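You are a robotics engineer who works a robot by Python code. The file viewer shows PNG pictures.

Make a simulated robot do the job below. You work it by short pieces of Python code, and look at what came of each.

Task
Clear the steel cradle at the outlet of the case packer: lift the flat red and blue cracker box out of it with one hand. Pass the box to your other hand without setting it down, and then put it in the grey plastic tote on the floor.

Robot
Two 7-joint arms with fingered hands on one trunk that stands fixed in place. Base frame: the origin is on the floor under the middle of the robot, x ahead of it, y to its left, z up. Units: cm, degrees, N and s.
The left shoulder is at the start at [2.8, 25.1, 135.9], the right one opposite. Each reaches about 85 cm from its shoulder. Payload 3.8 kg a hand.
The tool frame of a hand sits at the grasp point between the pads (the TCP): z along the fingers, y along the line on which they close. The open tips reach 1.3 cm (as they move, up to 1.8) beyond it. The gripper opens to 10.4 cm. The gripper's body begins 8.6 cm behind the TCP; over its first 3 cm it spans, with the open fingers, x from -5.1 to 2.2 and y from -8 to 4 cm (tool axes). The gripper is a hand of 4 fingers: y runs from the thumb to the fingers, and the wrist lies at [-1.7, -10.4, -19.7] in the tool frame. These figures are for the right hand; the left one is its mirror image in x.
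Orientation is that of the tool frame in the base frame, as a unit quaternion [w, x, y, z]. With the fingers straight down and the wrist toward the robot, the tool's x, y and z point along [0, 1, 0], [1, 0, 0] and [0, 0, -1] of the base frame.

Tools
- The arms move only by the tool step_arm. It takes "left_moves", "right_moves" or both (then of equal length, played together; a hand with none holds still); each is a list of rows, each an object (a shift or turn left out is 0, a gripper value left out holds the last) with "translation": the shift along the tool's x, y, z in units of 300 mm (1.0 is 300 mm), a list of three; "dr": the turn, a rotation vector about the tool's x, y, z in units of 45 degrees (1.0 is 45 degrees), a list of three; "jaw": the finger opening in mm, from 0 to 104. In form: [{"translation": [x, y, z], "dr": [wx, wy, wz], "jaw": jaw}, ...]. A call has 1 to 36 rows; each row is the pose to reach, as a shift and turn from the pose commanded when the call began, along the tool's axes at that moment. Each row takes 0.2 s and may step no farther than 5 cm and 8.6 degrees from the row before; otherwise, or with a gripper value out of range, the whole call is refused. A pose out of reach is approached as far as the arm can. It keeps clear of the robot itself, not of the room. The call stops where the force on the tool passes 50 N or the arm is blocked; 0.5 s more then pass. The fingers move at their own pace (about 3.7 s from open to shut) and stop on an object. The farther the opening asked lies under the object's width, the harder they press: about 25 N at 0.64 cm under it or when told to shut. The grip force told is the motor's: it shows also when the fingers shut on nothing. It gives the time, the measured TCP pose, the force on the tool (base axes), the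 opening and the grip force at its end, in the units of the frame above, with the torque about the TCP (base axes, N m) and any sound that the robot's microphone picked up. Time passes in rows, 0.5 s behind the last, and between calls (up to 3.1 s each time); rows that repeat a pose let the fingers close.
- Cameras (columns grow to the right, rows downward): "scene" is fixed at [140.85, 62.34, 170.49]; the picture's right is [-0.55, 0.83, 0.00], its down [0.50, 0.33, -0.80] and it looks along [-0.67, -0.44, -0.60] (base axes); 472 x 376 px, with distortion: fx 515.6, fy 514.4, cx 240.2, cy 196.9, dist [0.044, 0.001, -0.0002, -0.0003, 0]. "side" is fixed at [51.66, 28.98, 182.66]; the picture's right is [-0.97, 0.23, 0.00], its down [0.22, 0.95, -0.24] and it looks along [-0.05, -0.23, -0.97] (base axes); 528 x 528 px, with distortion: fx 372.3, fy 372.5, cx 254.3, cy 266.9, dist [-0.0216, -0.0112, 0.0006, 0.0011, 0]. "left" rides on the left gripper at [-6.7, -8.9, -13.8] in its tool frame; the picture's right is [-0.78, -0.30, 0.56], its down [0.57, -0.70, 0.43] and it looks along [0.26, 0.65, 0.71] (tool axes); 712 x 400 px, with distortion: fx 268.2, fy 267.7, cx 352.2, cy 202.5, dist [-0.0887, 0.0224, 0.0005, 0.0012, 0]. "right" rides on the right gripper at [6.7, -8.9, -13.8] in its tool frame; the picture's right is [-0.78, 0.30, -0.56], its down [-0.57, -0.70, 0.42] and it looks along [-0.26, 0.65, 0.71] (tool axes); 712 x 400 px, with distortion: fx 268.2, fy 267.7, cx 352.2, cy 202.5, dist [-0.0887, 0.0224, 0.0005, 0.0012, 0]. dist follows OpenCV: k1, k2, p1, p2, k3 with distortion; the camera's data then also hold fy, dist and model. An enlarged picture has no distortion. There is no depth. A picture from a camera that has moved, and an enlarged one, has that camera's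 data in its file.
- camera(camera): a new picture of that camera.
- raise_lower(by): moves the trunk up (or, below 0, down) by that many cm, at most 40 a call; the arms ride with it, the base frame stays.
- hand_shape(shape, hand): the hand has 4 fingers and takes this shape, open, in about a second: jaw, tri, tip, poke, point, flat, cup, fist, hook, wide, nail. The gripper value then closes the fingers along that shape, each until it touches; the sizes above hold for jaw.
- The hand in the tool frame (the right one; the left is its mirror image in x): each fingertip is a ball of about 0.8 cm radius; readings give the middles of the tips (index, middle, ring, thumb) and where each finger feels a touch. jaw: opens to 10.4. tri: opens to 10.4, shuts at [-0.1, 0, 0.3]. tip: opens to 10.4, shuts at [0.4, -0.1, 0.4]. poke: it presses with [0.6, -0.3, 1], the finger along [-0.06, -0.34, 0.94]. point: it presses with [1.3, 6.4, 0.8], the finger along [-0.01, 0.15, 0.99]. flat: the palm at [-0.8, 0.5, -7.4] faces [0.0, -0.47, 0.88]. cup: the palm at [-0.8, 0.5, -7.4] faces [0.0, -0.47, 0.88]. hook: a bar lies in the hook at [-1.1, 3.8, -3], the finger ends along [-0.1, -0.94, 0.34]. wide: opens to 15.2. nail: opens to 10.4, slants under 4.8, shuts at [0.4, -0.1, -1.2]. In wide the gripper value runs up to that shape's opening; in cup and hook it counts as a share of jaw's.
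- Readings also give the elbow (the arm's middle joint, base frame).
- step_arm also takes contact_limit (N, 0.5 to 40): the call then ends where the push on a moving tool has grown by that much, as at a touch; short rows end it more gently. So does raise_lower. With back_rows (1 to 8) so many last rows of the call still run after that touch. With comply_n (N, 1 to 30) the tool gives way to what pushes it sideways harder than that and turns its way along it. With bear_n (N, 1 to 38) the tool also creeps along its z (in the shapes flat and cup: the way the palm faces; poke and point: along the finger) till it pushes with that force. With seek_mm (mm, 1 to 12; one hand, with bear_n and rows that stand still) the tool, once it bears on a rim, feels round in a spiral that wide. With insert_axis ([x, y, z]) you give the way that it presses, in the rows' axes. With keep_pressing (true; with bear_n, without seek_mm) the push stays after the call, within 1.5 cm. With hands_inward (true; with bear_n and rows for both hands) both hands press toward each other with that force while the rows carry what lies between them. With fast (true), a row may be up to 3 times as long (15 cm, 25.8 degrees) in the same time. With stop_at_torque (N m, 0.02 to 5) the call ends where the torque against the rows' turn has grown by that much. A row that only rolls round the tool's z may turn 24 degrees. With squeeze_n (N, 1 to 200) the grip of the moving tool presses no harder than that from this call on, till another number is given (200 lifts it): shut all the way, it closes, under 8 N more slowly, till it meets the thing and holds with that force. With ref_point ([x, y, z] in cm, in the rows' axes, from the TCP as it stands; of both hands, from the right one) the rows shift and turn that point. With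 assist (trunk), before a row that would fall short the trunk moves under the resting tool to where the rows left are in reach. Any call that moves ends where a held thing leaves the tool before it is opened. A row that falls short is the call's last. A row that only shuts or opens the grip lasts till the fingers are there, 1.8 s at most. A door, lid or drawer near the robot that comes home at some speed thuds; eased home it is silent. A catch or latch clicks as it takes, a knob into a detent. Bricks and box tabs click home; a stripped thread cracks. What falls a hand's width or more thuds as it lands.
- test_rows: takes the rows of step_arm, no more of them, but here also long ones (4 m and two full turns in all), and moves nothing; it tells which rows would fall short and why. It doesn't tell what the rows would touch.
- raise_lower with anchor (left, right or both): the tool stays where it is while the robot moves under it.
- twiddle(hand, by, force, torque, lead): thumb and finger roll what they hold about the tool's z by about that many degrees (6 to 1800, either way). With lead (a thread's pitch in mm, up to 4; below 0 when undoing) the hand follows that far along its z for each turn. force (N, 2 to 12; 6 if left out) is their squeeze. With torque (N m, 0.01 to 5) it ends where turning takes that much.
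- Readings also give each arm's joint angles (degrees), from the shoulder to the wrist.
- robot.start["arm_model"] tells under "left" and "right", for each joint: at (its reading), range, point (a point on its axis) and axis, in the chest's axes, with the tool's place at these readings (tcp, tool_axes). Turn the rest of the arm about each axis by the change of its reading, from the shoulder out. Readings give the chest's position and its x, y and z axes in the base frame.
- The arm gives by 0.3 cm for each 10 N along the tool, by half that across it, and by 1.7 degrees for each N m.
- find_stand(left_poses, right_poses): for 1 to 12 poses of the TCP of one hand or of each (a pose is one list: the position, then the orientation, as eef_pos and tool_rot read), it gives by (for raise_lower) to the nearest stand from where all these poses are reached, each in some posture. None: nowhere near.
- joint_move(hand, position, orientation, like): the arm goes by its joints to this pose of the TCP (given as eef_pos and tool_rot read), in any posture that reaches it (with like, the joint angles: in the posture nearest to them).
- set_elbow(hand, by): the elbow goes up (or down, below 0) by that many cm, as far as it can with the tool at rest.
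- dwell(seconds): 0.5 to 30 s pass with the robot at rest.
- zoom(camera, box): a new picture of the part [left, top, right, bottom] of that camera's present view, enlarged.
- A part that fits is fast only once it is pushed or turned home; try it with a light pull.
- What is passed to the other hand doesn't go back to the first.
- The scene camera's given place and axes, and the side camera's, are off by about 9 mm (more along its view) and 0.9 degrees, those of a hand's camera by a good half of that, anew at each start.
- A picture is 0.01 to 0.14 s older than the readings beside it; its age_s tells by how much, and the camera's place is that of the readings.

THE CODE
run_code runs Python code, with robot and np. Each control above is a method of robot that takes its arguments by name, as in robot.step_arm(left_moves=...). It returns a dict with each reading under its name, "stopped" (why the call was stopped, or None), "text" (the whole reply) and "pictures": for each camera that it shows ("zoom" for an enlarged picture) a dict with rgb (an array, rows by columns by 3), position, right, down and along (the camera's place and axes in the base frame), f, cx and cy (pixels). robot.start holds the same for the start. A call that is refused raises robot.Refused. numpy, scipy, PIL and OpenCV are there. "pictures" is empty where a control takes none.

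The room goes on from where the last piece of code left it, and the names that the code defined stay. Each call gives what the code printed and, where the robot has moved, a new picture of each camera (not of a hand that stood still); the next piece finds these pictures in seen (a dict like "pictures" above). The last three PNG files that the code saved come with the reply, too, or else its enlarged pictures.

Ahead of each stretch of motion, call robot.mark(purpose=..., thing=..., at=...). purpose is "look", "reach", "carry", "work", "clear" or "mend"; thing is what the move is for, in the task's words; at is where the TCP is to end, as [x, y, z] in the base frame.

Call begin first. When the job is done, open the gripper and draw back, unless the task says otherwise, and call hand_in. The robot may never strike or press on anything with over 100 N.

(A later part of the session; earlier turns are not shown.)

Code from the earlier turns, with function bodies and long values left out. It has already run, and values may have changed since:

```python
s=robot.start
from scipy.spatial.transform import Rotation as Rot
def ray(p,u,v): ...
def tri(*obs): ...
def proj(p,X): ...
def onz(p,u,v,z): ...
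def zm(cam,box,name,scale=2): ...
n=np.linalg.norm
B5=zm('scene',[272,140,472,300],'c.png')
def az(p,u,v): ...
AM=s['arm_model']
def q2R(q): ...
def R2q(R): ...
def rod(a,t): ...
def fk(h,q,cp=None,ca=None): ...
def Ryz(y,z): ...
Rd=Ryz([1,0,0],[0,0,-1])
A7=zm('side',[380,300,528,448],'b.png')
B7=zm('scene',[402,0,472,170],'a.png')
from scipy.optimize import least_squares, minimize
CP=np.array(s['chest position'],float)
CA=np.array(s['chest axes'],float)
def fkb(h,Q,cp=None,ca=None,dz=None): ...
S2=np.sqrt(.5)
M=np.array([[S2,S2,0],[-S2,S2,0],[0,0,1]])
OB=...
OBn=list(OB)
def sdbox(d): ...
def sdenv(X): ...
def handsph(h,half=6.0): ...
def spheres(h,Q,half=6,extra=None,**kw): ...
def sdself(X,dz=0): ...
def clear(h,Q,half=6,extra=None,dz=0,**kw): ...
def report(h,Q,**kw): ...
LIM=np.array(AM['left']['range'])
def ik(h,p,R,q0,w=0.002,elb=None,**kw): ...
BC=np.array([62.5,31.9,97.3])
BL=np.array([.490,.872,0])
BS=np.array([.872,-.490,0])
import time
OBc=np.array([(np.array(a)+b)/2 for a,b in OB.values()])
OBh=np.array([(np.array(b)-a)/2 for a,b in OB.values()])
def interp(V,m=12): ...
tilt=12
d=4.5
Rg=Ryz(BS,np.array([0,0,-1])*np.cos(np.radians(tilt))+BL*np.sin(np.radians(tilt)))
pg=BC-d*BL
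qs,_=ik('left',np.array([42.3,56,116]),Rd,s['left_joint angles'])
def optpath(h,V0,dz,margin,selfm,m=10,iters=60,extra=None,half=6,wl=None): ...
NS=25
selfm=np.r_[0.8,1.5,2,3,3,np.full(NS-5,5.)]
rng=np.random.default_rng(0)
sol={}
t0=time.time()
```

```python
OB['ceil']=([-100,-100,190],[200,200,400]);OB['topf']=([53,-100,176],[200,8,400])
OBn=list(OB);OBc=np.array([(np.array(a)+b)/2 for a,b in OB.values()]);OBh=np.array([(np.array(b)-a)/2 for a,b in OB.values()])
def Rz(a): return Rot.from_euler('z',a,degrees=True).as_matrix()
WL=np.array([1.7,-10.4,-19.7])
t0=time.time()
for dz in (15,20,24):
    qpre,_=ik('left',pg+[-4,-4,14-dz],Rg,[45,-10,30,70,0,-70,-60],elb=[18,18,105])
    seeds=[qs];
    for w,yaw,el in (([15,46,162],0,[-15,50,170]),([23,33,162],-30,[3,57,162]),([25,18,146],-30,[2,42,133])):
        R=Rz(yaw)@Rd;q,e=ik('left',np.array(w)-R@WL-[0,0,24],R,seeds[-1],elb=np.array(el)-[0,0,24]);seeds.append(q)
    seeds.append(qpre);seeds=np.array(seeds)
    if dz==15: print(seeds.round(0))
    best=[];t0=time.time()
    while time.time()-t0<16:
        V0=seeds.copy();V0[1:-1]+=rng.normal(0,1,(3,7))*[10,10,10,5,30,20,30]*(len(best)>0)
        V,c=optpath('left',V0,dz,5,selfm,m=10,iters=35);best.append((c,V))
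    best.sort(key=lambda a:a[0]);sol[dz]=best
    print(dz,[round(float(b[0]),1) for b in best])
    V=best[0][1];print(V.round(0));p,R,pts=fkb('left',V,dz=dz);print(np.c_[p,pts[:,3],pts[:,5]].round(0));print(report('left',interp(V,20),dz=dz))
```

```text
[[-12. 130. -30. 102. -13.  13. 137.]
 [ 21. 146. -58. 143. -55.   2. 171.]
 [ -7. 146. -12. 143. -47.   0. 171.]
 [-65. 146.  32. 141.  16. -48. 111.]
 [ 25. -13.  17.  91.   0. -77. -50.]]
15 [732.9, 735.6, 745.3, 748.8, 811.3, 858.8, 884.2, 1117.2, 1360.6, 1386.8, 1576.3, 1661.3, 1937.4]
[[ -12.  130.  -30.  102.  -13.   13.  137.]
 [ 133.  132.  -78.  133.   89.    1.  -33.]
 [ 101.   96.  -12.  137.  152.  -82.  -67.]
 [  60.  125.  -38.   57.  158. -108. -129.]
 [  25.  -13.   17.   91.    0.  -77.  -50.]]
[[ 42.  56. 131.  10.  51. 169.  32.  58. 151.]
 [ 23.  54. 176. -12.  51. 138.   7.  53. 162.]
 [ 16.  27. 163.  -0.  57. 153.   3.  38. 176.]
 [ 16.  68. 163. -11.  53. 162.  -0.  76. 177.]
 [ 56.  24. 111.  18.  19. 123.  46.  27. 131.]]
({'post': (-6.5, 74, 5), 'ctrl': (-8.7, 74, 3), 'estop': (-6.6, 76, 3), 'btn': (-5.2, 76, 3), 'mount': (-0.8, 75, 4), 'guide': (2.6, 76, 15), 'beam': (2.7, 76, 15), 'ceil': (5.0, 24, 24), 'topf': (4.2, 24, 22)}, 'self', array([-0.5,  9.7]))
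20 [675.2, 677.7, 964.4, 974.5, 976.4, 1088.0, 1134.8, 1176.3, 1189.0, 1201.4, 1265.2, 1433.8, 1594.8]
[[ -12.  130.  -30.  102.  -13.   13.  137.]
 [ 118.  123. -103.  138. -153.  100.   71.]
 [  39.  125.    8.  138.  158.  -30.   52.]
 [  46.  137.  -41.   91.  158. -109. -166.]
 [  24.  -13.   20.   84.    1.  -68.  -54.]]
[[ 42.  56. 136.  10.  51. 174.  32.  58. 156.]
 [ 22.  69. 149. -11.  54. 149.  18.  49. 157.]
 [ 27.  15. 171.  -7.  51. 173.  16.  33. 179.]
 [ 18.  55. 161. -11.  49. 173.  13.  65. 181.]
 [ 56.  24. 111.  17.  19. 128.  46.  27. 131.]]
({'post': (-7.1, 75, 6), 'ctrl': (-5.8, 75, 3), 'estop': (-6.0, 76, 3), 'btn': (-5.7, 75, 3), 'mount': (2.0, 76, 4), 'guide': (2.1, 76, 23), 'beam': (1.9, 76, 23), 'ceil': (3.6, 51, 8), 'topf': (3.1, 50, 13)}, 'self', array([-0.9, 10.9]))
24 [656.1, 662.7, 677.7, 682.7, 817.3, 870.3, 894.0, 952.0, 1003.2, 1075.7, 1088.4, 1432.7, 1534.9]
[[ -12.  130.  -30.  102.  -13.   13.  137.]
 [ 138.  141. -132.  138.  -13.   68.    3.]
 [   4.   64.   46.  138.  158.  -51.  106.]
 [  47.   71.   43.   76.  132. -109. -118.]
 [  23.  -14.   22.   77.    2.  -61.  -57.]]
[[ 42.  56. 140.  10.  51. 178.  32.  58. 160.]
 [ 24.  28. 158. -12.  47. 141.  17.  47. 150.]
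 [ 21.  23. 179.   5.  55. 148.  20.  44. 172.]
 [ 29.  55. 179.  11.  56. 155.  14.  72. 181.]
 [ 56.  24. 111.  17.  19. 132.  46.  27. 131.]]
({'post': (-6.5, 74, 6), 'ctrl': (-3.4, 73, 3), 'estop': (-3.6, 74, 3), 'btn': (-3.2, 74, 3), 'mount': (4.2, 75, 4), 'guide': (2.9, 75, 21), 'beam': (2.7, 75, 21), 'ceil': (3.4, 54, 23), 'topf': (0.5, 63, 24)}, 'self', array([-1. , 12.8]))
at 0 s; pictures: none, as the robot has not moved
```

```python
def wrist_for(h,q4,R,w0):
    f=lambda w:np.r_[Rot.from_matrix(fkb(h,np.r_[q4,w])[1][0]@R.T).as_rotvec(),0.001*(w-w0)]
    return np.r_[q4,least_squares(f,np.array(w0,float)).x]
for dz in (15,20,24):
    qpre,_=ik('left',pg+[-4,-4,14-dz],Rg,[45,-10,30,70,0,-70,-60],elb=[18,18,105])
    seeds=[qs];
    for q4,yaw,w0 in (([40,125,-50,130],-40,[-60,40,140]),([10,85,-10,138],-50,[0,0,90]),([-10,10,-10,125],-50,[0,-40,0])):
        seeds.append(wrist_for('left',q4,Rz(yaw)@Rd,w0))
    seeds.append(qpre);seeds=np.array(seeds)
    if dz==15: print(seeds.round(0))
    best=[];t0=time.time()
    while time.time()-t0<16:
        V0=seeds.copy();V0[1:-1]+=rng.normal(0,1,(3,7))*[10,10,10,5,30,20,30]*(len(best)>0)
        V,c=optpath('left',V0,dz,5,selfm,m=10,iters=35);best.append((c,V))
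    best.sort(key=lambda a:a[0]);sol[dz]=best
    print(dz,[round(float(b[0]),1) for b in best])
    V=best[0][1];print(V.round(0));p,R,pts=fkb('left',V,dz=dz);print(np.c_[p,pts[:,3],pts[:,5]].round(0));print(report('left',interp(V,20),dz=dz))
```

```text
[[-12. 130. -30. 102. -13.  13. 137.]
 [ 40. 125. -50. 130. -45.  39. 135.]
 [ 10.  85. -10. 138.  86. -56.  -1.]
 [-10.  10. -10. 125.  29. -81. -33.]
 [ 25. -13.  17.  91.   0. -77. -50.]]
15 [222.6, 445.6, 468.3, 468.9, 470.4, 470.6, 472.4, 475.5, 479.0, 486.1, 517.8, 529.3, 549.3, 598.9]
[[-12. 130. -30. 102. -13.  13. 137.]
 [ 90. 131. -85. 115. -35.  92. 141.]
 [-60.  57. 140. 138. -30. 105. 166.]
 [-60.  14. -12. 138.  14.  72. 162.]
 [ 25. -13.  17.  91.   0. -77. -50.]]
[[ 42.  56. 131.  10.  51. 169.  32.  58. 151.]
 [ 13.  45. 139. -16.  51. 152.  11.  62. 154.]
 [  8.  37. 152. -12.  53. 145.  -1.  44. 171.]
 [ 13.  27. 143. -23.  32. 133.   3.  23. 123.]
 [ 56.  24. 111.  18.  19. 123.  46.  27. 131.]]
({'post': (2.4, 0, 16), 'blk': (6.3, 73, 13), 'ctrl': (-2.9, 53, 8), 'estop': (1.0, 71, 7), 'btn': (-3.4, 53, 8), 'guide': (3.7, 80, 9), 'stop': (4.7, 75, 20), 'topf': (4.2, 28, 8)}, 'self', array([-1.2, 20.2]))
20 [206.2, 206.8, 207.2, 238.9, 243.6, 244.1, 244.1, 244.1, 245.9, 246.2, 248.9, 478.5]
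[[ -12.  130.  -30.  102.  -13.   13.  137.]
 [  88.  141. -117.  131.   -6.  100.   63.]
 [ -60.  116.  119.  138.   65.  109.   82.]
 [ -14.   10.  -20.  138.  -86.  -26.   67.]
 [  24.  -13.   20.   84.    1.  -68.  -54.]]
[[ 42.  56. 136.  10.  51. 174.  32.  58. 156.]
 [  5.  31. 146. -21.  47. 156.   6.  54. 143.]
 [ -2.  34. 176.  17.  53. 165.  19.  26. 179.]
 [ 43.  20. 143.  -3.  30. 124.  22.  19. 137.]
 [ 56.  24. 111.  17.  19. 128.  46.  27. 131.]]
({'post': (2.4, 0, 16), 'blk': (5.8, 74, 20), 'ctrl': (-0.3, 56, 7), 'estop': (-0.9, 57, 7), 'btn': (-0.7, 55, 5), 'guide': (3.7, 80, 9), 'beam': (4.4, 71, 21), 'ceil': (4.6, 40, 23), 'topf': (5.6, 29, 8)}, 'self', array([-0.9,  4.4]))
24 [98.4, 98.4, 98.5, 98.5, 107.7, 112.2, 112.3, 124.2, 124.8, 126.6, 127.5, 136.9, 167.0, 168.5]
[[ -12.  130.  -30.  102.  -13.   13.  137.]
 [  35.  136. -108.  125.   46.   83.   80.]
 [ -55.   31.   59.  138.  -16.   92.   84.]
 [  -3.   11.  -25.  138.  -83.  -64.   40.]
 [  23.  -14.   22.   77.    2.  -61.  -57.]]
[[ 42.  56. 140.  10.  51. 178.  32.  58. 160.]
 [ 16.  43. 151. -10.  50. 177.  -1.  57. 150.]
 [ 11.  28. 150. -18.  44. 144.  11.  50. 150.]
 [ 42.  30. 147.   3.  30. 128.  24.  17. 144.]
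 [ 56.  24. 111.  17.  19. 132.  46.  27. 131.]]
({'post': (2.4, 0, 16), 'blk': (6.4, 75, 20), 'ctrl': (2.6, 50, 7), 'estop': (2.2, 51, 7), 'btn': (2.7, 51, 7), 'guide': (3.6, 71, 21), 'beam': (4.2, 71, 21), 'ceil': (4.7, 9, 3)}, 'self', array([-1. , 20.1]))
at 0 s; pictures: none, as the robot has not moved
```

```python
dz=24
Vb=sol[24][0][1]
qpre,_=ik('left',pg+[-5,-4,12-dz],Rg,[45,-10,30,70,0,-70,-60],elb=[18,19,105])
print(qpre.round(0),report('left',qpre,dz=dz,half=8.4))
selfm=np.r_[-1,0,1,2,3,np.full(NS-5,5.)]
best=[];t0=time.time()
while time.time()-t0<50:
    k=rng.integers(0,3)
    V0=np.insert(Vb,k+1,(Vb[k]+Vb[k+1])/2,0);V0[-1]=qpre
    V0[1:-1]+=rng.normal(0,1,(4,7))*[8,8,8,3,30,25,30]*(len(best)>0)
    if rng.random()<.5:
        V0[1:-1,4:]=np.linspace(qs[4:],qpre[4:],6)[1:-1]+rng.normal(0,40,(1,3))
    V,c=optpath('left',V0,dz,6,selfm,m=8,iters=35);best.append((c,V))
best.sort(key=lambda a:a[0])
print([round(float(b[0]),1) for b in best])
last=-1;cnt=0
for c,V in best:
    if c-last<2: continue
    last=c;cnt+=1
    print(c);print(V.round(0));p,R,pts=fkb('left',V,dz=dz);print(np.c_[p,pts[:,3],pts[:,5]].round(0));print(report('left',interp(V,20)[4:],dz=dz))
    if cnt>2: break
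```

```text
[ 21. -13.  22.  76.   3. -59. -57.] ({'estop': (6.7, 0, 4), 'guide': (5.1, 0, 9), 'stop': (6.3, 0, 20)}, 'self', array([-1.1, 24.3]))
[81.2, 81.9, 90.1, 94.1, 94.4, 94.6, 100.7, 103.6, 104.5, 104.8, 104.9, 105.3, 106.1, 107.6, 108.7, 109.2, 109.4, 110.9, 113.6, 117.3, 120.2, 121.9, 123.5, 124.5, 127.2, 148.4, 153.7, 167.7, 1353.5]
81.1748454967914
[[ -12.  130.  -30.  102.  -13.   13.  137.]
 [  59.  137. -130.  132.   50.   90.   58.]
 [ -60.   24.   70.  138.   -6.  109.   84.]
 [ -56.   15.   -1.  138.  -22.   29.  -43.]
 [   6.    3.  -18.  124. -122.  -52.   59.]
 [  21.  -13.   22.   76.    3.  -59.  -57.]]
[[ 42.  56. 140.  10.  51. 178.  32.  58. 160.]
 [ 14.  42. 153. -17.  49. 170.  -4.  50. 143.]
 [  3.  29. 152. -21.  41. 145.   6.  52. 152.]
 [ 27.  21. 135. -22.  34. 141.   6.  28. 132.]
 [ 43.  30. 158.   8.  26. 128.  32.  17. 144.]
 [ 55.  24. 109.  16.  19. 131.  45.  27. 129.]]
({'post': (4.9, 30, 8), 'blk': (5.6, 91, 20), 'ctrl': (3.1, 47, 8), 'estop': (4.1, 83, 4), 'btn': (2.7, 48, 8), 'guide': (4.2, 89, 14), 'beam': (4.1, 88, 21), 'stop': (6.0, 96, 20), 'ceil': (4.8, 1, 3)}, 'self', array([-1.1, 19.9]))
90.13230196275416
[[ -12.  130.  -30.  102.  -13.   13.  137.]
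 [  71.  137. -139.  138.   47.   92.   56.]
 [ -60.   21.   84.  138.   28.  109.   88.]
 [   1.   -0.   -8.  138.  -43.   -5.   25.]
 [   5.    4.  -22.  112.  -68.  -87.   35.]
 [  21.  -13.   22.   76.    3.  -59.  -57.]]
[[ 42.  56. 140.  10.  51. 178.  32.  58. 160.]
 [ 14.  38. 156. -19.  49. 166.  -2.  45. 141.]
 [ -3.  32. 163. -22.  40. 146.   2.  53. 156.]
 [ 46.  20. 161.   6.  25. 128.  28.  22. 148.]
 [ 45.  32. 128.   8.  26. 128.  34.  15. 137.]
 [ 55.  24. 109.  16.  19. 131.  45.  27. 129.]]
({'post': (4.0, 30, 8), 'blk': (5.3, 86, 20), 'ctrl': (2.7, 48, 7), 'estop': (2.0, 50, 6), 'btn': (2.9, 49, 6), 'guide': (5.1, 94, 9), 'stop': (6.0, 96, 20), 'ceil': (4.9, 0, 3)}, 'self', array([-1.1, 20.1]))
94.1096662382598
[[ -12.  130.  -30.  102.  -13.   13.  137.]
 [  67.  137. -141.  137.   55.   94.   66.]
 [ -60.   18.   88.  138.   -7.  101.  149.]
 [   4.   -2.   -8.  138.  -56.   17.  102.]
 [   6.    2.  -19.  118. -125.  -53.   49.]
 [  21.  -13.   22.   76.    3.  -59.  -57.]]
[[ 42.  56. 140.  10.  51. 178.  32.  58. 160.]
 [ 13.  42. 155. -19.  48. 167.  -4.  45. 141.]
 [  2.  31. 156. -23.  38. 146.  -0.  53. 157.]
 [ 38.  11. 166.   7.  24. 128.  28.  21. 149.]
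 [ 45.  29. 155.   8.  26. 128.  33.  16. 141.]
 [ 55.  24. 109.  16.  19. 131.  45.  27. 129.]]
({'post': (4.0, 29, 8), 'blk': (5.0, 90, 20), 'ctrl': (2.7, 48, 7), 'estop': (2.0, 50, 6), 'btn': (2.8, 49, 6), 'guide': (4.5, 88, 14), 'beam': (4.4, 87, 21), 'stop': (6.0, 96, 20), 'ceil': (4.9, 1, 3)}, 'self', array([-1.1, 17.5]))
at 0 s; pictures: none, as the robot has not moved
```

```python
from scipy.sparse import coo_matrix
from scipy.sparse.csgraph import dijkstra
import itertools
g=[np.arange(-60,131,10),np.arange(-20,141,10),np.arange(-140,101,10),np.array([75,90,102,115,127,140])]
G=np.stack(np.meshgrid(*g,indexing='ij'),-1);sh=G.shape[:-1];Gf=G.reshape(-1,4).astype(float)
p,R,pts=fkb('left',np.c_[Gf,np.zeros((len(Gf),3))])
XA=np.stack([pts[:,1]+(pts[:,3]-pts[:,1])*f for f in (.55,.78,1)]+[pts[:,4]+(pts[:,5]-pts[:,4])*f for f in (0,.25,.5,.75,1)],1).astype(np.float32)
rA=np.array([5.5,5.5,5.5,5,5,4.7,4.5,5.])
idx=np.arange(len(Gf)).reshape(sh)
paths={}
for dz in (16,24):
    X=XA+np.array([0,0,dz],np.float32)
    cl=np.concatenate([(sdenv(x).min(-1)-rA).min(-1) for x in np.array_split(X,20)])
    sf=(sdself(X,dz).min(-1)-rA+[2,1,0,0,-1,-2,-3,-4]).min(-1)
    cost=1+0.5*np.maximum(7-cl,0)**2+np.maximum(-sf,0)**2
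    I=[];J=[];Wt=[]
    for o in itertools.product((-1,0,1),repeat=4):
        if o<=(0,0,0,0): continue
        a=idx[tuple(slice(max(0,-k),sh[i]-max(0,k)) for i,k in enumerate(o))].ravel();b=idx[tuple(slice(max(0,k),sh[i]-max(0,-k)) for i,k in enumerate(o))].ravel()
        ok=(cl[a]>1)&(cl[b]>1)&(sf[a]>-3)&(sf[b]>-3);a=a[ok];b=b[ok]
        I.append(a);J.append(b);Wt.append(n(o)*(cost[a]+cost[b])/2)
    Gm=coo_matrix((np.concatenate(Wt),(np.concatenate(I),np.concatenate(J))),shape=(len(Gf),)*2).tocsr()
    a=n(Gf-qs[:4],axis=1).argmin();b=n(Gf-qpre[:4],axis=1).argmin()
    D,pr=dijkstra(Gm,directed=False,indices=a,return_predecessors=True)
    pa=[b]
    while pa[-1]!=a and pr[pa[-1]]>=0: pa.append(pr[pa[-1]])
    pa=pa[::-1];paths[dz]=Gf[pa]
    print(dz,D[b]);print(np.c_[Gf[pa],X[pa,2],X[pa,-1],cl[pa]*10].round(0).astype(int))
```

```text
16 36.34205736463391
[[-10 130 -30 102   9  51 171  32  58 152  73]
 [-20 130 -40 102  12  51 169  27  61 145 115]
 [-30 130 -50  90  14  51 167  23  68 144 122]
 [-40 120 -60  75  13  54 161  13  76 140  95]
 [-50 110 -70  75  10  56 156   0  75 136  76]
 [-50 100 -80  75   5  57 153 -11  73 134  90]
 [-50  90 -80  75   1  57 150 -18  68 129  78]
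 [-50  80 -80  75  -3  56 146 -23  62 124  73]
 [-50  70 -80  75  -8  54 143 -28  55 121  75]
 [-50  60 -80  75 -11  52 140 -31  47 118  84]
 [-40  50 -70  75 -12  48 134 -22  39 108  80]
 [-30  40 -60  75 -10  44 129 -10  32 101  92]
 [-20  30 -50  75  -6  39 124   4  26  99  99]
 [-10  20 -40  90  -1  34 121  20  17 108  90]
 [  0  10 -30  90   5  29 120  30  15 114  67]
 [ 10   0 -20 102  10  24 120  38  14 128  63]
 [ 20 -10 -10 115  16  19 123  39  16 142  86]
 [ 20 -10   0 115  16  20 123  39  21 141  75]
 [ 30 -10  10 102  21  20 125  45  26 142  62]
 [ 30 -10  20  90  21  21 125  47  30 135  52]
 [ 20 -10  20  75  16  21 123  44  28 120  51]]
24 31.247579569185888
[[-10 130 -30 102   9  51 179  32  58 160  59]
 [-20 130 -30 102  12  51 177  31  58 155  72]
 [-30 120 -40  90  12  54 171  24  66 146 134]
 [-40 110 -50  75  10  56 165  13  73 141  82]
 [-50 100 -60  75   6  57 161  -2  72 136  78]
 [-50  90 -60  75   2  57 157  -8  68 131  73]
 [-50  80 -60  75  -3  56 154 -14  63 127  70]
 [-50  70 -60  75  -7  55 150 -19  56 123  81]
 [-50  60 -60  75 -11  52 147 -22  49 120 109]
 [-50  50 -60  75 -14  48 145 -25  41 118 143]
 [-40  40 -50  75 -13  44 139 -14  34 111 129]
 [-30  30 -40  75 -10  40 134  -1  29 107 128]
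 [-20  20 -40  75  -6  34 130   8  21 108 135]
 [-10  10 -30  90  -1  29 128  23  15 118  89]
 [  0   0 -20 102   5  24 128  33  14 130  81]
 [ 10   0 -20 102  10  24 128  38  14 136  63]
 [ 20 -10 -10 102  16  19 131  42  15 144  84]
 [ 20 -10   0 102  16  20 131  43  20 143  78]
 [ 30 -10  10  90  21  20 133  48  25 144  65]
 [ 20 -10  20  75  16  21 131  44  28 128  51]]
at 0 s; pictures: none, as the robot has not moved
```

```python
for z_ in (15,20,25,30,40,45): print(z_,[(M@onz(A7,*uv,z_)).round(0)[:2] for uv in [(735,85),(620,305),(1056,205),(1056,20)]],[(M@onz(B5,*uv,z_)).round(0)[:2] for uv in [(742,338),(890,540),(944,283)]])
print(M@onz(A7,490,115,0))
OB['bench']=([-14,52,0],[110,130,200])
OB['ceil']=([-100,-100,197],[200,200,400])
def upd():
    global OBn,OBc,OBh
    OBn=list(OB);OBc=np.array([(np.array(a)+b)/2 for a,b in OB.values()]);OBh=np.array([(np.array(b)-a)/2 for a,b in OB.values()])
upd()
def grid(dz):
    X=XA+np.array([0,0,dz],np.float32)
    cl=np.concatenate([(sdenv(x).min(-1)-rA).min(-1) for x in np.array_split(X,20)])
    sf=(sdself(X,dz).min(-1)-rA+[2,1,0,0,-1,-2,-3,-4]).min(-1)
    cost=1+0.5*np.maximum(7-cl,0)**2+np.maximum(-sf,0)**2
    I=[];J=[];Wt=[]
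    for o in itertools.product((-1,0,1),repeat=4):
        if o<=(0,0,0,0): continue
        a=idx[tuple(slice(max(0,-k),sh[i]-max(0,k)) for i,k in enumerate(o))].ravel();b=idx[tuple(slice(max(0,k),sh[i]-max(0,-k)) for i,k in enumerate(o))].ravel()
        ok=(cl[a]>1)&(cl[b]>1)&(sf[a]>-3)&(sf[b]>-3);a=a[ok];b=b[ok]
        I.append(a);J.append(b);Wt.append(n(o)*(cost[a]+cost[b])/2)
    Gm=coo_matrix((np.concatenate(Wt),(np.concatenate(I),np.concatenate(J))),shape=(len(Gf),)*2).tocsr()
    a=n(Gf-qs[:4],axis=1).argmin();b=n(Gf-qpre[:4],axis=1).argmin()
    D,pr=dijkstra(Gm,directed=False,indices=a,return_predecessors=True)
    pa=[b]
    while pa[-1]!=a and pr[pa[-1]]>=0: pa.append(pr[pa[-1]])
    pa=pa[::-1];paths[dz]=Gf[pa]
    print(dz,D[b]);print(np.c_[Gf[pa],X[pa,2],X[pa,-1],cl[pa]*10].round(0).astype(int))
grid(24)
z=zm('left',[130,250,450,400],'a.png')
z=zm('scene',[380,150,472,300],'b.png')
```

```text
15 [array([-15.,  62.]), array([ 2., 62.]), array([-19.,  83.]), array([-31.,  79.])] [array([-30.,  73.]), array([ 1., 71.]), array([-34.,  98.])]
20 [array([-13.,  60.]), array([ 3., 59.]), array([-17.,  80.]), array([-28.,  76.])] [array([-24.,  68.]), array([ 5., 67.]), array([-29.,  93.])]
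25 [array([-11.,  58.]), array([ 5., 57.]), array([-15.,  77.]), array([-25.,  73.])] [array([-19.,  64.]), array([10., 63.]), array([-23.,  88.])]
30 [array([-9., 55.]), array([ 6., 55.]), array([-12.,  74.]), array([-23.,  70.])] [array([-13.,  60.]), array([14., 59.]), array([-17.,  83.])]
40 [array([-5., 51.]), array([10., 50.]), array([-8., 68.]), array([-18.,  65.])] [array([-2., 52.]), array([24., 51.]), array([-6., 73.])]
45 [array([-3., 48.]), array([11., 48.]), array([-6., 65.]), array([-15.,  62.])] [array([ 4., 48.]), array([28., 47.]), array([ 0., 69.])]
[-10.77630735  55.42302951   0.        ]
24 34.918288914119834
[[-10 130 -30 102   9  51 179  32  58 160  73]
 [-10 130 -40 102   9  51 178  28  61 158 117]
 [-10 130 -50 115   8  51 178  22  58 152 133]
 [-20 130 -60 127  11  51 177  13  54 147  92]
 [-30 120 -70 140  11  54 171   3  46 144  70]
 [-30 110 -70 140   8  56 167   1  44 141  64]
 [-30 100 -70 140   5  57 162  -1  40 138  76]
 [-30  90 -70 140   2  57 157  -2  36 136  75]
 [-30  80 -60 140   0  56 152   1  33 134  65]
 [-30  70 -60 140  -3  55 148   1  29 133  59]
 [-30  60 -60 127  -5  52 143   0  27 127  60]
 [-30  50 -60 115  -8  48 140  -2  25 122  70]
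 [-30  40 -50 102  -9  44 137   1  25 116  88]
 [-20  30 -40  90  -6  40 132  11  25 113  86]
 [-20  20 -40  90  -6  34 130  12  17 113 129]
 [-10  10 -30  90  -1  29 128  23  15 118  89]
 [  0   0 -20 102   5  24 128  33  14 130  81]
 [ 10   0 -20 102  10  24 128  38  14 136  63]
 [ 20 -10 -10 102  16  19 131  42  15 144  84]
 [ 20 -10   0 102  16  20 131  43  20 143  78]
 [ 30 -10  10  90  21  20 133  48  25 144  65]
 [ 20 -10  20  75  16  21 131  44  28 128  51]]
at 0 s; pictures: a.png, b.png
```

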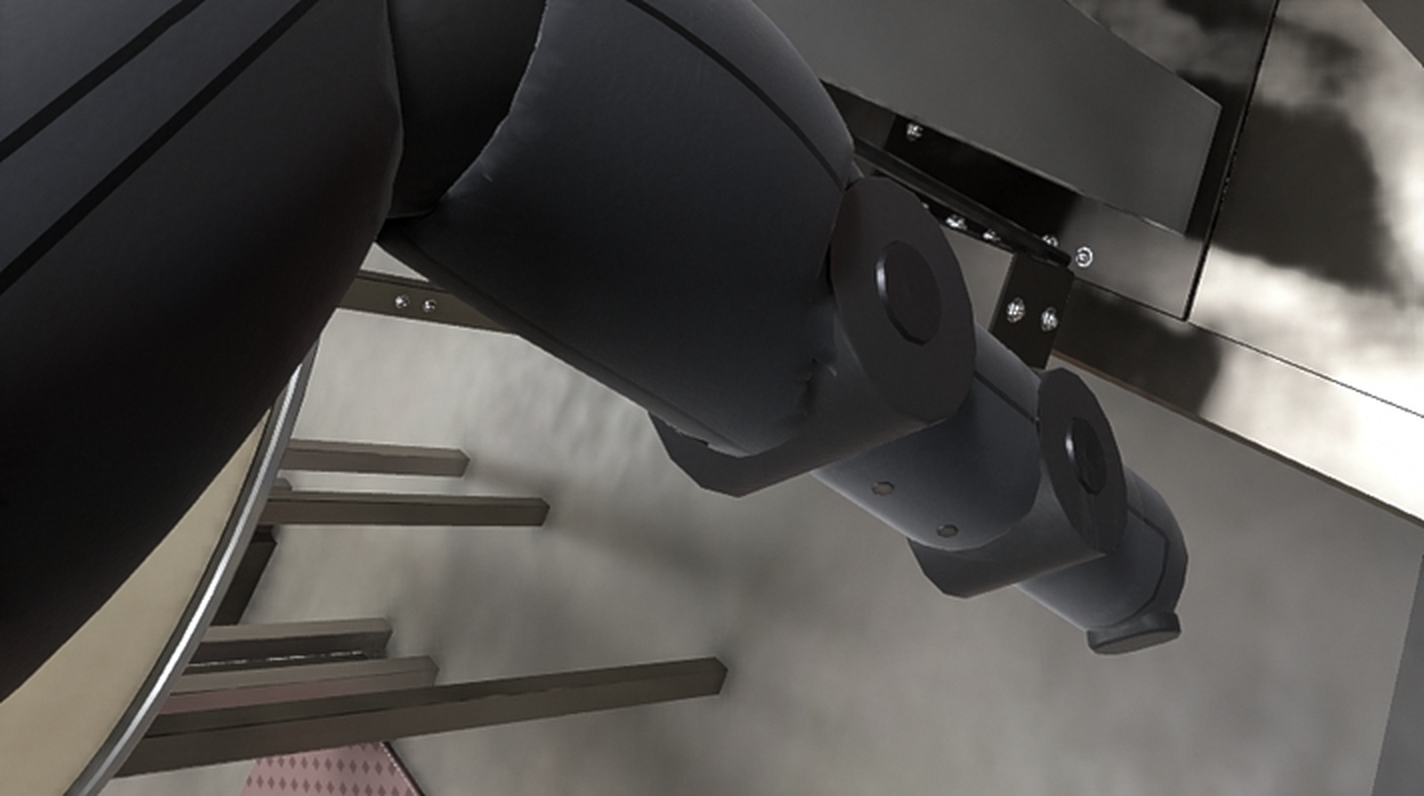

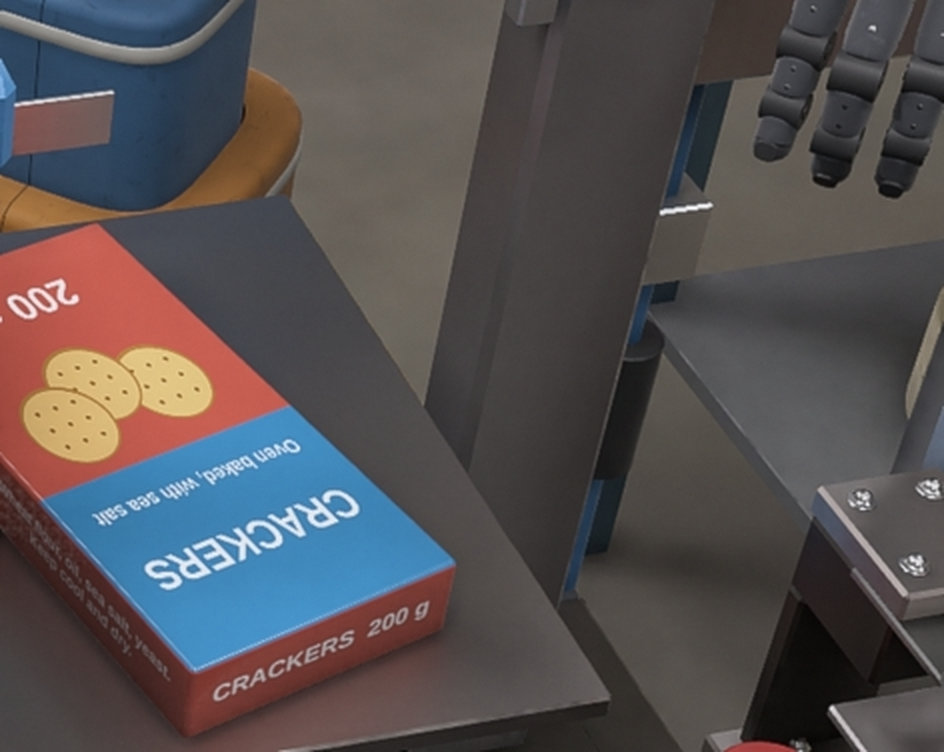

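```python
import inspect
def optpath(h,V0,dz,margin,selfm,m=10,iters=60,extra=None,half=6,wl=None):
    V0=np.array(V0,float);K=len(V0)-2
    W=np.array([1,1,.8,.8,.4,.4,.3])*0.02 if wl is None else wl
    ts=np.linspace(0,1,m+1)[1:]
    def resb(Xs):
        Bn=len(Xs);V=np.concatenate([np.repeat(V0[None,:1],Bn,0),Xs.reshape(Bn,K,7),np.repeat(V0[None,-1:],Bn,0)],1)
        Q=(V[:,:-1,None]+(V[:,1:]-V[:,:-1])[:,:,None]*ts[:,None]).reshape(-1,7)
        X,r,p,R,pts=spheres(h,Q,half,extra,dz=dz)
        e=sdenv(X).min(-1)-r;sf=sdself(X,dz).min(-1)-r
        pv=fkb(h,V.reshape(-1,7),dz=dz)[0].reshape(Bn,K+2,3);p=p.reshape(Bn,K+1,m,3)
        line=pv[:,:-1,None]+(pv[:,1:]-pv[:,:-1])[:,:,None]*ts[:,None]
        dev=np.maximum(n(p-line,axis=-1)-13,0);sink=np.maximum(np.minimum(pv[:,:-1,2],pv[:,1:,2])[:,:,None]-p[...,2]-2.5,0)
        return np.concatenate([np.maximum(margin-e,0).reshape(Bn,-1),np.maximum(selfm-sf,0).reshape(Bn,-1),dev.reshape(Bn,-1),sink.reshape(Bn,-1),(np.diff(V,axis=1)*W).reshape(Bn,-1)],1)
    f=lambda x:resb(x[None])[0]
    def jac(x):
        r=resb(np.vstack([x,x+0.05*np.eye(len(x))]));return ((r[1:]-r[0])/0.05).T
    lo=np.tile(LIM[:,0]+8,K);hi=np.tile(LIM[:,1]-[8,8,8,6,10,12,10],K)
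    r=least_squares(f,np.clip(V0[1:-1].ravel(),lo+.1,hi-.1),jac,bounds=(lo,hi),max_nfev=iters,x_scale=10)
    return np.vstack([V0[:1],r.x.reshape(K,7),V0[-1:]]),r.cost
OB['bench']=([-12,50,0],[30,130,200]);upd()
best=[];t0=time.time()
while time.time()-t0<55:
    V0=np.array([qs,[-20,125,-70,135,0,0,0],[-30,55,-50,125,0,0,0],[-5,5,-20,95,0,0,0],qpre],float)
    V0[1:-1,4:]=np.linspace(qs[4:],qpre[4:],5)[1:-1]+rng.normal(0,60,(1,3))*np.array([[1],[1],[.4]])
    V0[1:-1]+=rng.normal(0,1,(3,7))*[6,6,6,3,15,15,15]
    V,c=optpath('left',V0,dz,6,selfm,m=8,iters=30);best.append((c,V))
best.sort(key=lambda a:a[0])
print([round(float(b[0]),1) for b in best])
last=-1;cnt=0
for c,V in best:
    if c-last<2: continue
    last=c;cnt+=1
    print(c);print(V.round(0));p,R,pts=fkb('left',V,dz=dz);print(np.c_[p,pts[:,3],pts[:,5]].round(0));print(report('left',interp(V,20)[4:],dz=dz))
    if cnt>3: break
```

```text
[25.1, 25.1, 25.1, 25.4, 26.2, 27.9, 28.3, 28.4, 28.7, 28.8, 29.7, 29.7, 29.7, 29.7, 31.4, 31.7, 34.5, 34.6, 34.6, 34.7, 35.1, 36.4, 36.4, 37.0, 37.9, 38.8, 40.7, 41.0, 43.0, 46.0, 46.5, 48.0, 48.7, 50.6, 52.7, 54.6, 55.2, 55.3, 55.9, 55.9, 56.4, 58.8, 59.8, 62.0, 69.0, 72.8, 77.6, 77.7, 78.4, 85.0, 85.7, 94.9, 98.8, 99.3, 102.6, 104.2, 105.4, 108.2, 108.6, 110.5, 133.7, 145.0, 350.6]
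25.07483429125162
[[ -12.  130.  -30.  102.  -13.   13.  137.]
 [  -2.  139.  -83.  103.   40.   92.   74.]
 [ -33.   96.  -92.  138.   48.  103.   38.]
 [ -15.   14.  -45.   69.   50.   78. -135.]
 [  21.  -13.   22.   76.    3.  -59.  -57.]]
[[ 42.  56. 140.  10.  51. 178.  32.  58. 160.]
 [ 17.  51. 150.   5.  49. 182.   7.  68. 160.]
 [  8.  29. 144.   3.  58. 161. -11.  40. 141.]
 [ 30.  21. 112.  -4.  31. 129.   9.  16. 107.]
 [ 55.  24. 109.  16.  19. 131.  45.  27. 129.]]
({'post': (5.8, 2, 22), 'ctrl': (5.4, 27, 8), 'estop': (4.7, 67, 5), 'btn': (4.7, 44, 4), 'guide': (5.1, 76, 9), 'wall': (5.4, 68, 22), 'stop': (5.8, 63, 20), 'bench': (5.2, 44, 3)}, 'self', array([-1.1, 19. ]))
27.89958518854882
[[ -12.  130.  -30.  102.  -13.   13.  137.]
 [  17.  139. -100.  111.   41.  103.   39.]
 [ -31.   89.  -92.  138.  -70.  -20.   83.]
 [ -11.   15.  -49.   76. -112.  -61.  132.]
 [  21.  -13.   22.   76.    3.  -59.  -57.]]
[[ 42.  56. 140.  10.  51. 178.  32.  58. 160.]
 [ 13.  48. 153.  -4.  48. 181.  -2.  65. 156.]
 [-18.  25. 122.   1.  57. 157. -12.  37. 139.]
 [ 35.  13. 107.  -2.  31. 129.  13.  14. 110.]
 [ 55.  24. 109.  16.  19. 131.  45.  27. 129.]]
({'post': (5.4, 1, 22), 'blk': (6.4, 64, 24), 'ctrl': (5.1, 5, 22), 'estop': (4.5, 69, 4), 'btn': (4.9, 47, 3), 'guide': (5.1, 76, 9), 'stop': (4.6, 60, 22), 'plate': (6.0, 62, 20), 'bench': (5.3, 30, 20)}, 'self', array([-1.1, 19.3]))
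31.366941710923857
[[ -12.  130.  -30.  102.  -13.   13.  137.]
 [ -10.  139.  -91.  138. -105.  -96.  128.]
 [ -33.   62.  -47.  138. -156. -107.   72.]
 [   1.    9.  -40.   72. -119.  -35.   51.]
 [  21.  -13.   22.   76.    3.  -59.  -57.]]
[[ 42.  56. 140.  10.  51. 178.  32.  58. 160.]
 [ 22.  48. 147.   7.  49. 182.   1.  52. 153.]
 [ 15.  30. 152.  -5.  53. 145.   5.  27. 132.]
 [ 48.  12. 110.   5.  29. 128.  26.  13. 113.]
 [ 55.  24. 109.  16.  19. 131.  45.  27. 129.]]
({'post': (5.6, 17, 24), 'blk': (5.5, 68, 20), 'ctrl': (5.2, 42, 20), 'estop': (4.6, 42, 19), 'btn': (4.8, 25, 8), 'guide': (4.6, 70, 8), 'strut': (5.8, 56, 22), 'stop': (5.5, 57, 20), 'bench': (4.4, 36, 3)}, 'self', array([-1.1, 19.1]))
34.46604829490942
[[ -12.  130.  -30.  102.  -13.   13.  137.]
 [  -1.  139.  -95.  138. -105. -107.  134.]
 [ -32.   63.  -50.  138. -143.  -93.   70.]
 [   0.    9.  -37.   74. -119.  -31.   48.]
 [  21.  -13.   22.   76.    3.  -59.  -57.]]
[[ 42.  56. 140.  10.  51. 178.  32.  58. 160.]
 [ 22.  49. 154.   3.  49. 182.   0.  52. 153.]
 [ 20.  28. 148.  -5.  53. 145.   4.  27. 132.]
 [ 49.  12. 111.   5.  28. 128.  27.  13. 114.]
 [ 55.  24. 109.  16.  19. 131.  45.  27. 129.]]
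({'post': (5.6, 14, 22), 'blk': (5.5, 68, 20), 'ctrl': (5.0, 25, 8), 'estop': (4.5, 41, 19), 'btn': (4.5, 26, 8), 'guide': (4.8, 70, 8), 'wall': (6.6, 56, 22), 'strut': (5.9, 56, 22), 'stop': (5.5, 56, 20), 'bench': (4.5, 36, 3)}, 'self', array([-1.1, 19. ]))
at 0 s; pictures: none, as the robot has not moved
```

```python
def handarm(X,r,pts):
    Aa=np.concatenate([pts[:,1:2],X[:,:7]],1);ra=np.r_[7.5,r[:7]]
    return (n(X[:,10:,None]-Aa[:,None],axis=-1)-ra-r[10:,None]).min(-1)
def optpath(h,V0,dz,margin,selfm,m=10,iters=60,extra=None,half=6,wl=None):
    V0=np.array(V0,float);K=len(V0)-2
    W=np.array([1,1,.8,.8,.6,.6,.5])*0.03 if wl is None else wl
    ts=np.linspace(0,1,m+1)[1:]
    def resb(Xs):
        Bn=len(Xs);V=np.concatenate([np.repeat(V0[None,:1],Bn,0),Xs.reshape(Bn,K,7),np.repeat(V0[None,-1:],Bn,0)],1)
        Q=(V[:,:-1,None]+(V[:,1:]-V[:,:-1])[:,:,None]*ts[:,None]).reshape(-1,7)
        X,r,p,R,pts=spheres(h,Q,half,extra,dz=dz)
        e=sdenv(X).min(-1)-r;sf=sdself(X,dz).min(-1)-r
        pv=fkb(h,V.reshape(-1,7),dz=dz)[0].reshape(Bn,K+2,3);p=p.reshape(Bn,K+1,m,3)
        line=pv[:,:-1,None]+(pv[:,1:]-pv[:,:-1])[:,:,None]*ts[:,None]
        dev=np.maximum(n(p-line,axis=-1)-11,0);sink=np.maximum(np.minimum(pv[:,:-1,2],pv[:,1:,2])[:,:,None]-p[...,2]-2,0)
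        return np.concatenate([np.maximum(margin-e,0).reshape(Bn,-1),np.maximum(selfm-sf,0).reshape(Bn,-1),np.maximum(5-handarm(X,r,pts),0).reshape(Bn,-1),dev.reshape(Bn,-1),sink.reshape(Bn,-1),(np.diff(V,axis=1)*W).reshape(Bn,-1)],1)
    f=lambda x:resb(x[None])[0]
    def jac(x):
        r=resb(np.vstack([x,x+0.05*np.eye(len(x))]));return ((r[1:]-r[0])/0.05).T
    lo=np.tile(LIM[:,0]+8,K);hi=np.tile(LIM[:,1]-[8,8,8,8,10,14,10],K)
    r=least_squares(f,np.clip(V0[1:-1].ravel(),lo+.1,hi-.1),jac,bounds=(lo,hi),max_nfev=iters,x_scale=10)
    return np.vstack([V0[:1],r.x.reshape(K,7),V0[-1:]]),r.cost
Rr=Rz(-15)@Ryz(BS,[0,0,-1]);pr_=np.array([41,10,110.])
qr,e=ik('left',pr_-[0,0,dz],Rr,[0,0,-20,90,0,-60,-30],elb=[5,25,105]);print(qr.round(0),e,report('left',qr,dz=dz),fkb('left',qr,dz=dz)[2][0,[3,5]])
best=[];t0=time.time()
while time.time()-t0<55:
    if rng.random()<.5:
        V0=np.array([qs,[-10,130,-80,115,0,0,0],[-33,85,-80,135,0,0,0],[-20,25,-45,90,0,0,0],qr],float)
    else:
        V0=np.array([qs,[-15,130,-85,125,0,0,0],[-33,60,-65,125,0,0,0],qr],float)
    K=len(V0)-2
    V0[1:-1,4:]=np.linspace(qs[4:],qr[4:],K+2)[1:-1]+rng.normal(0,55,(1,3))
    V0[1:-1]+=rng.normal(0,1,(K,7))*[6,6,6,3,15,15,15]
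    V,c=optpath('left',V0,dz,6,selfm,m=8 if K==3 else 11,iters=30);best.append((c,V))
best.sort(key=lambda a:a[0])
for K in (4,5):
  last=-1;cnt=0
  for c,V in best:
    if c-last<2 or len(V)!=K: continue
    last=c;cnt+=1
    print(c);print(V.round(0));p,R,pts=fkb('left',V,dz=dz);print(np.c_[p,pts[:,3],pts[:,5]].round(0));print(report('left',interp(V,20)[4:],dz=dz))
    if cnt>1: break
```

```text
[  1.   1. -12. 100.  21. -68. -34.] 0.0005988535884231608 ({'estop': (5.3, 0, 5), 'strut': (5.7, 0, 24)}, 'self', array([ 2.4, 26.3])) [[  5.56843598  24.93352516 127.6757827 ]
 [ 34.70288701  18.50222783 129.65451515]]
83.22351265655978
[[ -12.  130.  -30.  102.  -13.   13.  137.]
 [  26.  139. -103.  126.   43.   86.   37.]
 [ -37.   82.  -79.  136.  -51.  -19.  -47.]
 [   1.    1.  -12.  100.   21.  -68.  -34.]]
[[ 42.  56. 140.  10.  51. 178.  32.  58. 160.]
 [ 15.  43. 149.  -7.  48. 180.  -1.  58. 152.]
 [ -9.  22. 117.  -1.  57. 154. -10.  34. 136.]
 [ 41.  10. 110.   6.  25. 128.  35.  19. 130.]]
({'post': (4.2, 2, 21), 'ctrl': (3.9, 6, 24), 'estop': (3.4, 51, 6), 'btn': (4.5, 26, 8), 'strut': (4.2, 54, 22), 'stop': (6.4, 53, 24), 'bench': (4.1, 16, 4)}, 'self', array([ 2.3, 19.6]))
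89.11039140366367
[[-12. 130. -30. 102. -13.  13. 137.]
 [ 29. 139. -86. 114. -17. 101.   8.]
 [-58. 102. -76. 133.  70.  61.  -4.]
 [  1.   1. -12. 100.  21. -68. -34.]]
[[ 42.  56. 140.  10.  51. 178.  32.  58. 160.]
 [  2.  45. 147.  -7.  49. 180.   6.  64. 158.]
 [ -8.  30. 127.   7.  57. 161. -13.  44. 143.]
 [ 41.  10. 110.   6.  25. 128.  35.  19. 130.]]
({'post': (4.5, 1, 21), 'ctrl': (4.0, 5, 22), 'estop': (2.6, 53, 6), 'btn': (4.0, 52, 6), 'strut': (4.7, 54, 24), 'bench': (3.8, 44, 3)}, 'self', array([ 2.4, 19.6]))
17.572288123738726
[[ -12.  130.  -30.  102.  -13.   13.  137.]
 [  18.  139.  -88.  114.   29.   72.   51.]
 [ -22.   98. -101.  136.   51.   96.   30.]
 [ -24.   47.  -70.   97.   74.   36.  -15.]
 [   1.    1.  -12.  100.   21.  -68.  -34.]]
[[ 42.  56. 140.  10.  51. 178.  32.  58. 160.]
 [ 15.  49. 145.  -4.  49. 181.   5.  64. 157.]
 [  7.  29. 140.   3.  57. 161. -11.  41. 141.]
 [  5.  13. 102.  -7.  47. 138.  -6.  28. 115.]
 [ 41.  10. 110.   6.  25. 128.  35.  19. 130.]]
({'post': (5.6, 3, 21), 'ctrl': (5.3, 20, 20), 'estop': (4.8, 73, 5), 'btn': (4.9, 49, 4), 'strut': (5.4, 74, 24), 'bench': (5.3, 51, 3)}, 'self', array([ 2.4, 19.3]))
21.123073345695488
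[[ -12.  130.  -30.  102.  -13.   13.  137.]
 [  21.  139.  -95.  113.   25.   92.   30.]
 [ -20.   98. -103.  136.  -12.   22.   40.]
 [ -24.   48.  -72.   97.   71.  -13.  -18.]
 [   1.    1.  -12.  100.   21.  -68.  -34.]]
[[ 42.  56. 140.  10.  51. 178.  32.  58. 160.]
 [ 12.  46. 148.  -5.  49. 181.   1.  64. 156.]
 [-22.  23. 133.   3.  57. 161. -11.  41. 141.]
 [-15.  13. 101.  -7.  47. 138.  -7.  28. 115.]
 [ 41.  10. 110.   6.  25. 128.  35.  19. 130.]]
({'post': (5.3, 2, 21), 'ctrl': (4.9, 5, 22), 'estop': (4.8, 73, 5), 'btn': (4.9, 49, 4), 'strut': (4.5, 74, 24), 'bench': (5.4, 52, 3)}, 'self', array([ 2.4, 19.4]))
at 0 s; pictures: none, as the robot has not moved
```

```python
Vsel=[V for c,V in best if len(V)==5][0]
st=dict(s)
def keep(r,keys=('eef_pos','wrist_force','finger_gap','finger_force','joint angles','elbow'),hands=('left','right')):
    st.update({k:v for k,v in r.items() if k!='pictures'})
    print('t',r.get('t'),'stopped:',r['stopped'],'chest',r.get('chest position'),r.get('chest axes',[[0]])[0],r.get('trunk travel left (down, up)'))
    for h in hands: print(' ',h,{k:r.get(h+'_'+k) for k in keys})
    return r
def pose(h): return np.array(st[h+'_eef_pos'],float),q2R(st[h+'_tool_rot'])
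def rows(h,poses,jaw=None):
    p0,R0_=pose(h);out=[]
    for i,(p,R) in enumerate(poses):
        d={'translation':(R0_.T@(np.array(p)-p0)/30).tolist(),'dr':(Rot.from_matrix(R0_.T@R).as_rotvec(degrees=True)/45).tolist()}
        if jaw is not None: d['jaw']=float(jaw[i] if np.ndim(jaw) else jaw)
        out.append(d)
    return out
def line(a,b,step=3,ang=6,N=None):
    rv=Rot.from_matrix(b[1]@a[1].T).as_rotvec()
    N=N or int(max(1,np.ceil(n(np.array(b[0])-a[0])/step),np.ceil(np.degrees(n(rv))/ang)))
    return [(np.array(a[0])+(np.array(b[0])-a[0])*t,Rot.from_rotvec(rv*t).as_matrix()@a[1]) for t in np.linspace(0,1,N+1)[1:]]
robot.mark(purpose='reach',thing='flat red and blue cracker box',at=[42.3,56,140])
r=keep(robot.step_arm(left_moves=rows('left',line(pose('left'),([42.3,56,116],Rd),step=2.4))))
if not r['stopped']:
    r=keep(robot.raise_lower(by=24))
    print(r['text'])
```

```text
t 1.8 stopped: None chest [1.12, 0.13, 135.89] [0.9997, 0.0, -0.0232] [-50.9, 24.7]
  left {'eef_pos': [42.02, 56.12, 116.21], 'wrist_force': [0.2, -0.1, -0.1], 'finger_gap': 10.38, 'finger_force': 0.1, 'joint angles': [-10.2, 130.5, -31.0, 102.7, -12.1, 13.2, 135.7], 'elbow': [9.18, 50.42, 154.93]}
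  right {'eef_pos': [51.91, -29.38, 122.21], 'wrist_force': [0.4, -1.0, 0.3], 'finger_gap': 10.35, 'finger_force': 0.1, 'joint angles': [71.6, 57.3, -53.8, 112.6, -120.7, 87.1, -133.4], 'elbow': [21.61, -50.97, 131.05]}
t 5.2 stopped: None chest [0.34, 0.03, 159.85] [1.0, 0.0, -0.0018] [-74.9, 0.7]
  left {'eef_pos': [42.2, 55.96, 139.99], 'wrist_force': [-0.9, -0.4, -0.6], 'finger_gap': 10.38, 'finger_force': 0.0, 'joint angles': [-17.6, 135.2, -30.9, 101.6, 17.4, 13.4, 110.7], 'elbow': [10.78, 48.69, 180.06]}
  right {'eef_pos': [51.99, -29.43, 145.9], 'wrist_force': [-0.2, -0.1, 0.1], 'finger_gap': 10.35, 'finger_force': 0.1, 'joint angles': [72.8, 57.2, -57.1, 110.7, -120.2, 85.3, -133.5], 'elbow': [21.24, -50.94, 155.6]}
t: 5.2
left_eef_pos: [42.2, 55.96, 139.99]
left_tool_rot: [0.0, 0.707, 0.707, -0.001]
left_wrist_force: [-0.9, -0.4, -0.6]
left_wrist_torque: [0.03, -0.01, 0.0]
left_finger_gap: 10.38
left_finger_force: 0.0
left_shape: jaw
left_fingertips: [[-1.23, 5.87, 0.33], [1.07, 5.97, 0.41], [3.52, 5.95, -0.03], [0.01, -6.04, 0.13]]
left_joint angles: [-17.6, 135.2, -30.9, 101.6, 17.4, 13.4, 110.7]
left_elbow: [10.78, 48.69, 180.06]
right_eef_pos: [51.99, -29.43, 145.9]
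right_tool_rot: [-0.001, 0.707, 0.708, -0.002]
right_wrist_force: [-0.2, -0.1, 0.1]
right_wrist_torque: [0.01, 0.0, 0.0]
right_finger_gap: 10.35
right_finger_force: 0.1
right_shape: jaw
right_fingertips: [[1.16, 5.94, 0.29], [-1.11, 5.97, 0.37], [-3.45, 5.99, 0.01], [-0.02, -5.97, 0.11]]
right_joint angles: [72.8, 57.2, -57.1, 110.7, -120.2, 85.3, -133.5]
right_elbow: [21.24, -50.94, 155.6]
trunk travel left (down, up): [-74.9, 0.7]
chest position: [0.34, 0.03, 159.85]
chest axes: [[1.0, 0.0, -0.0018], [0.0, 1.0, -0.0004], [0.0018, 0.0004, 1.0]]
at 5 s; pictures: scene, right, left, side
```

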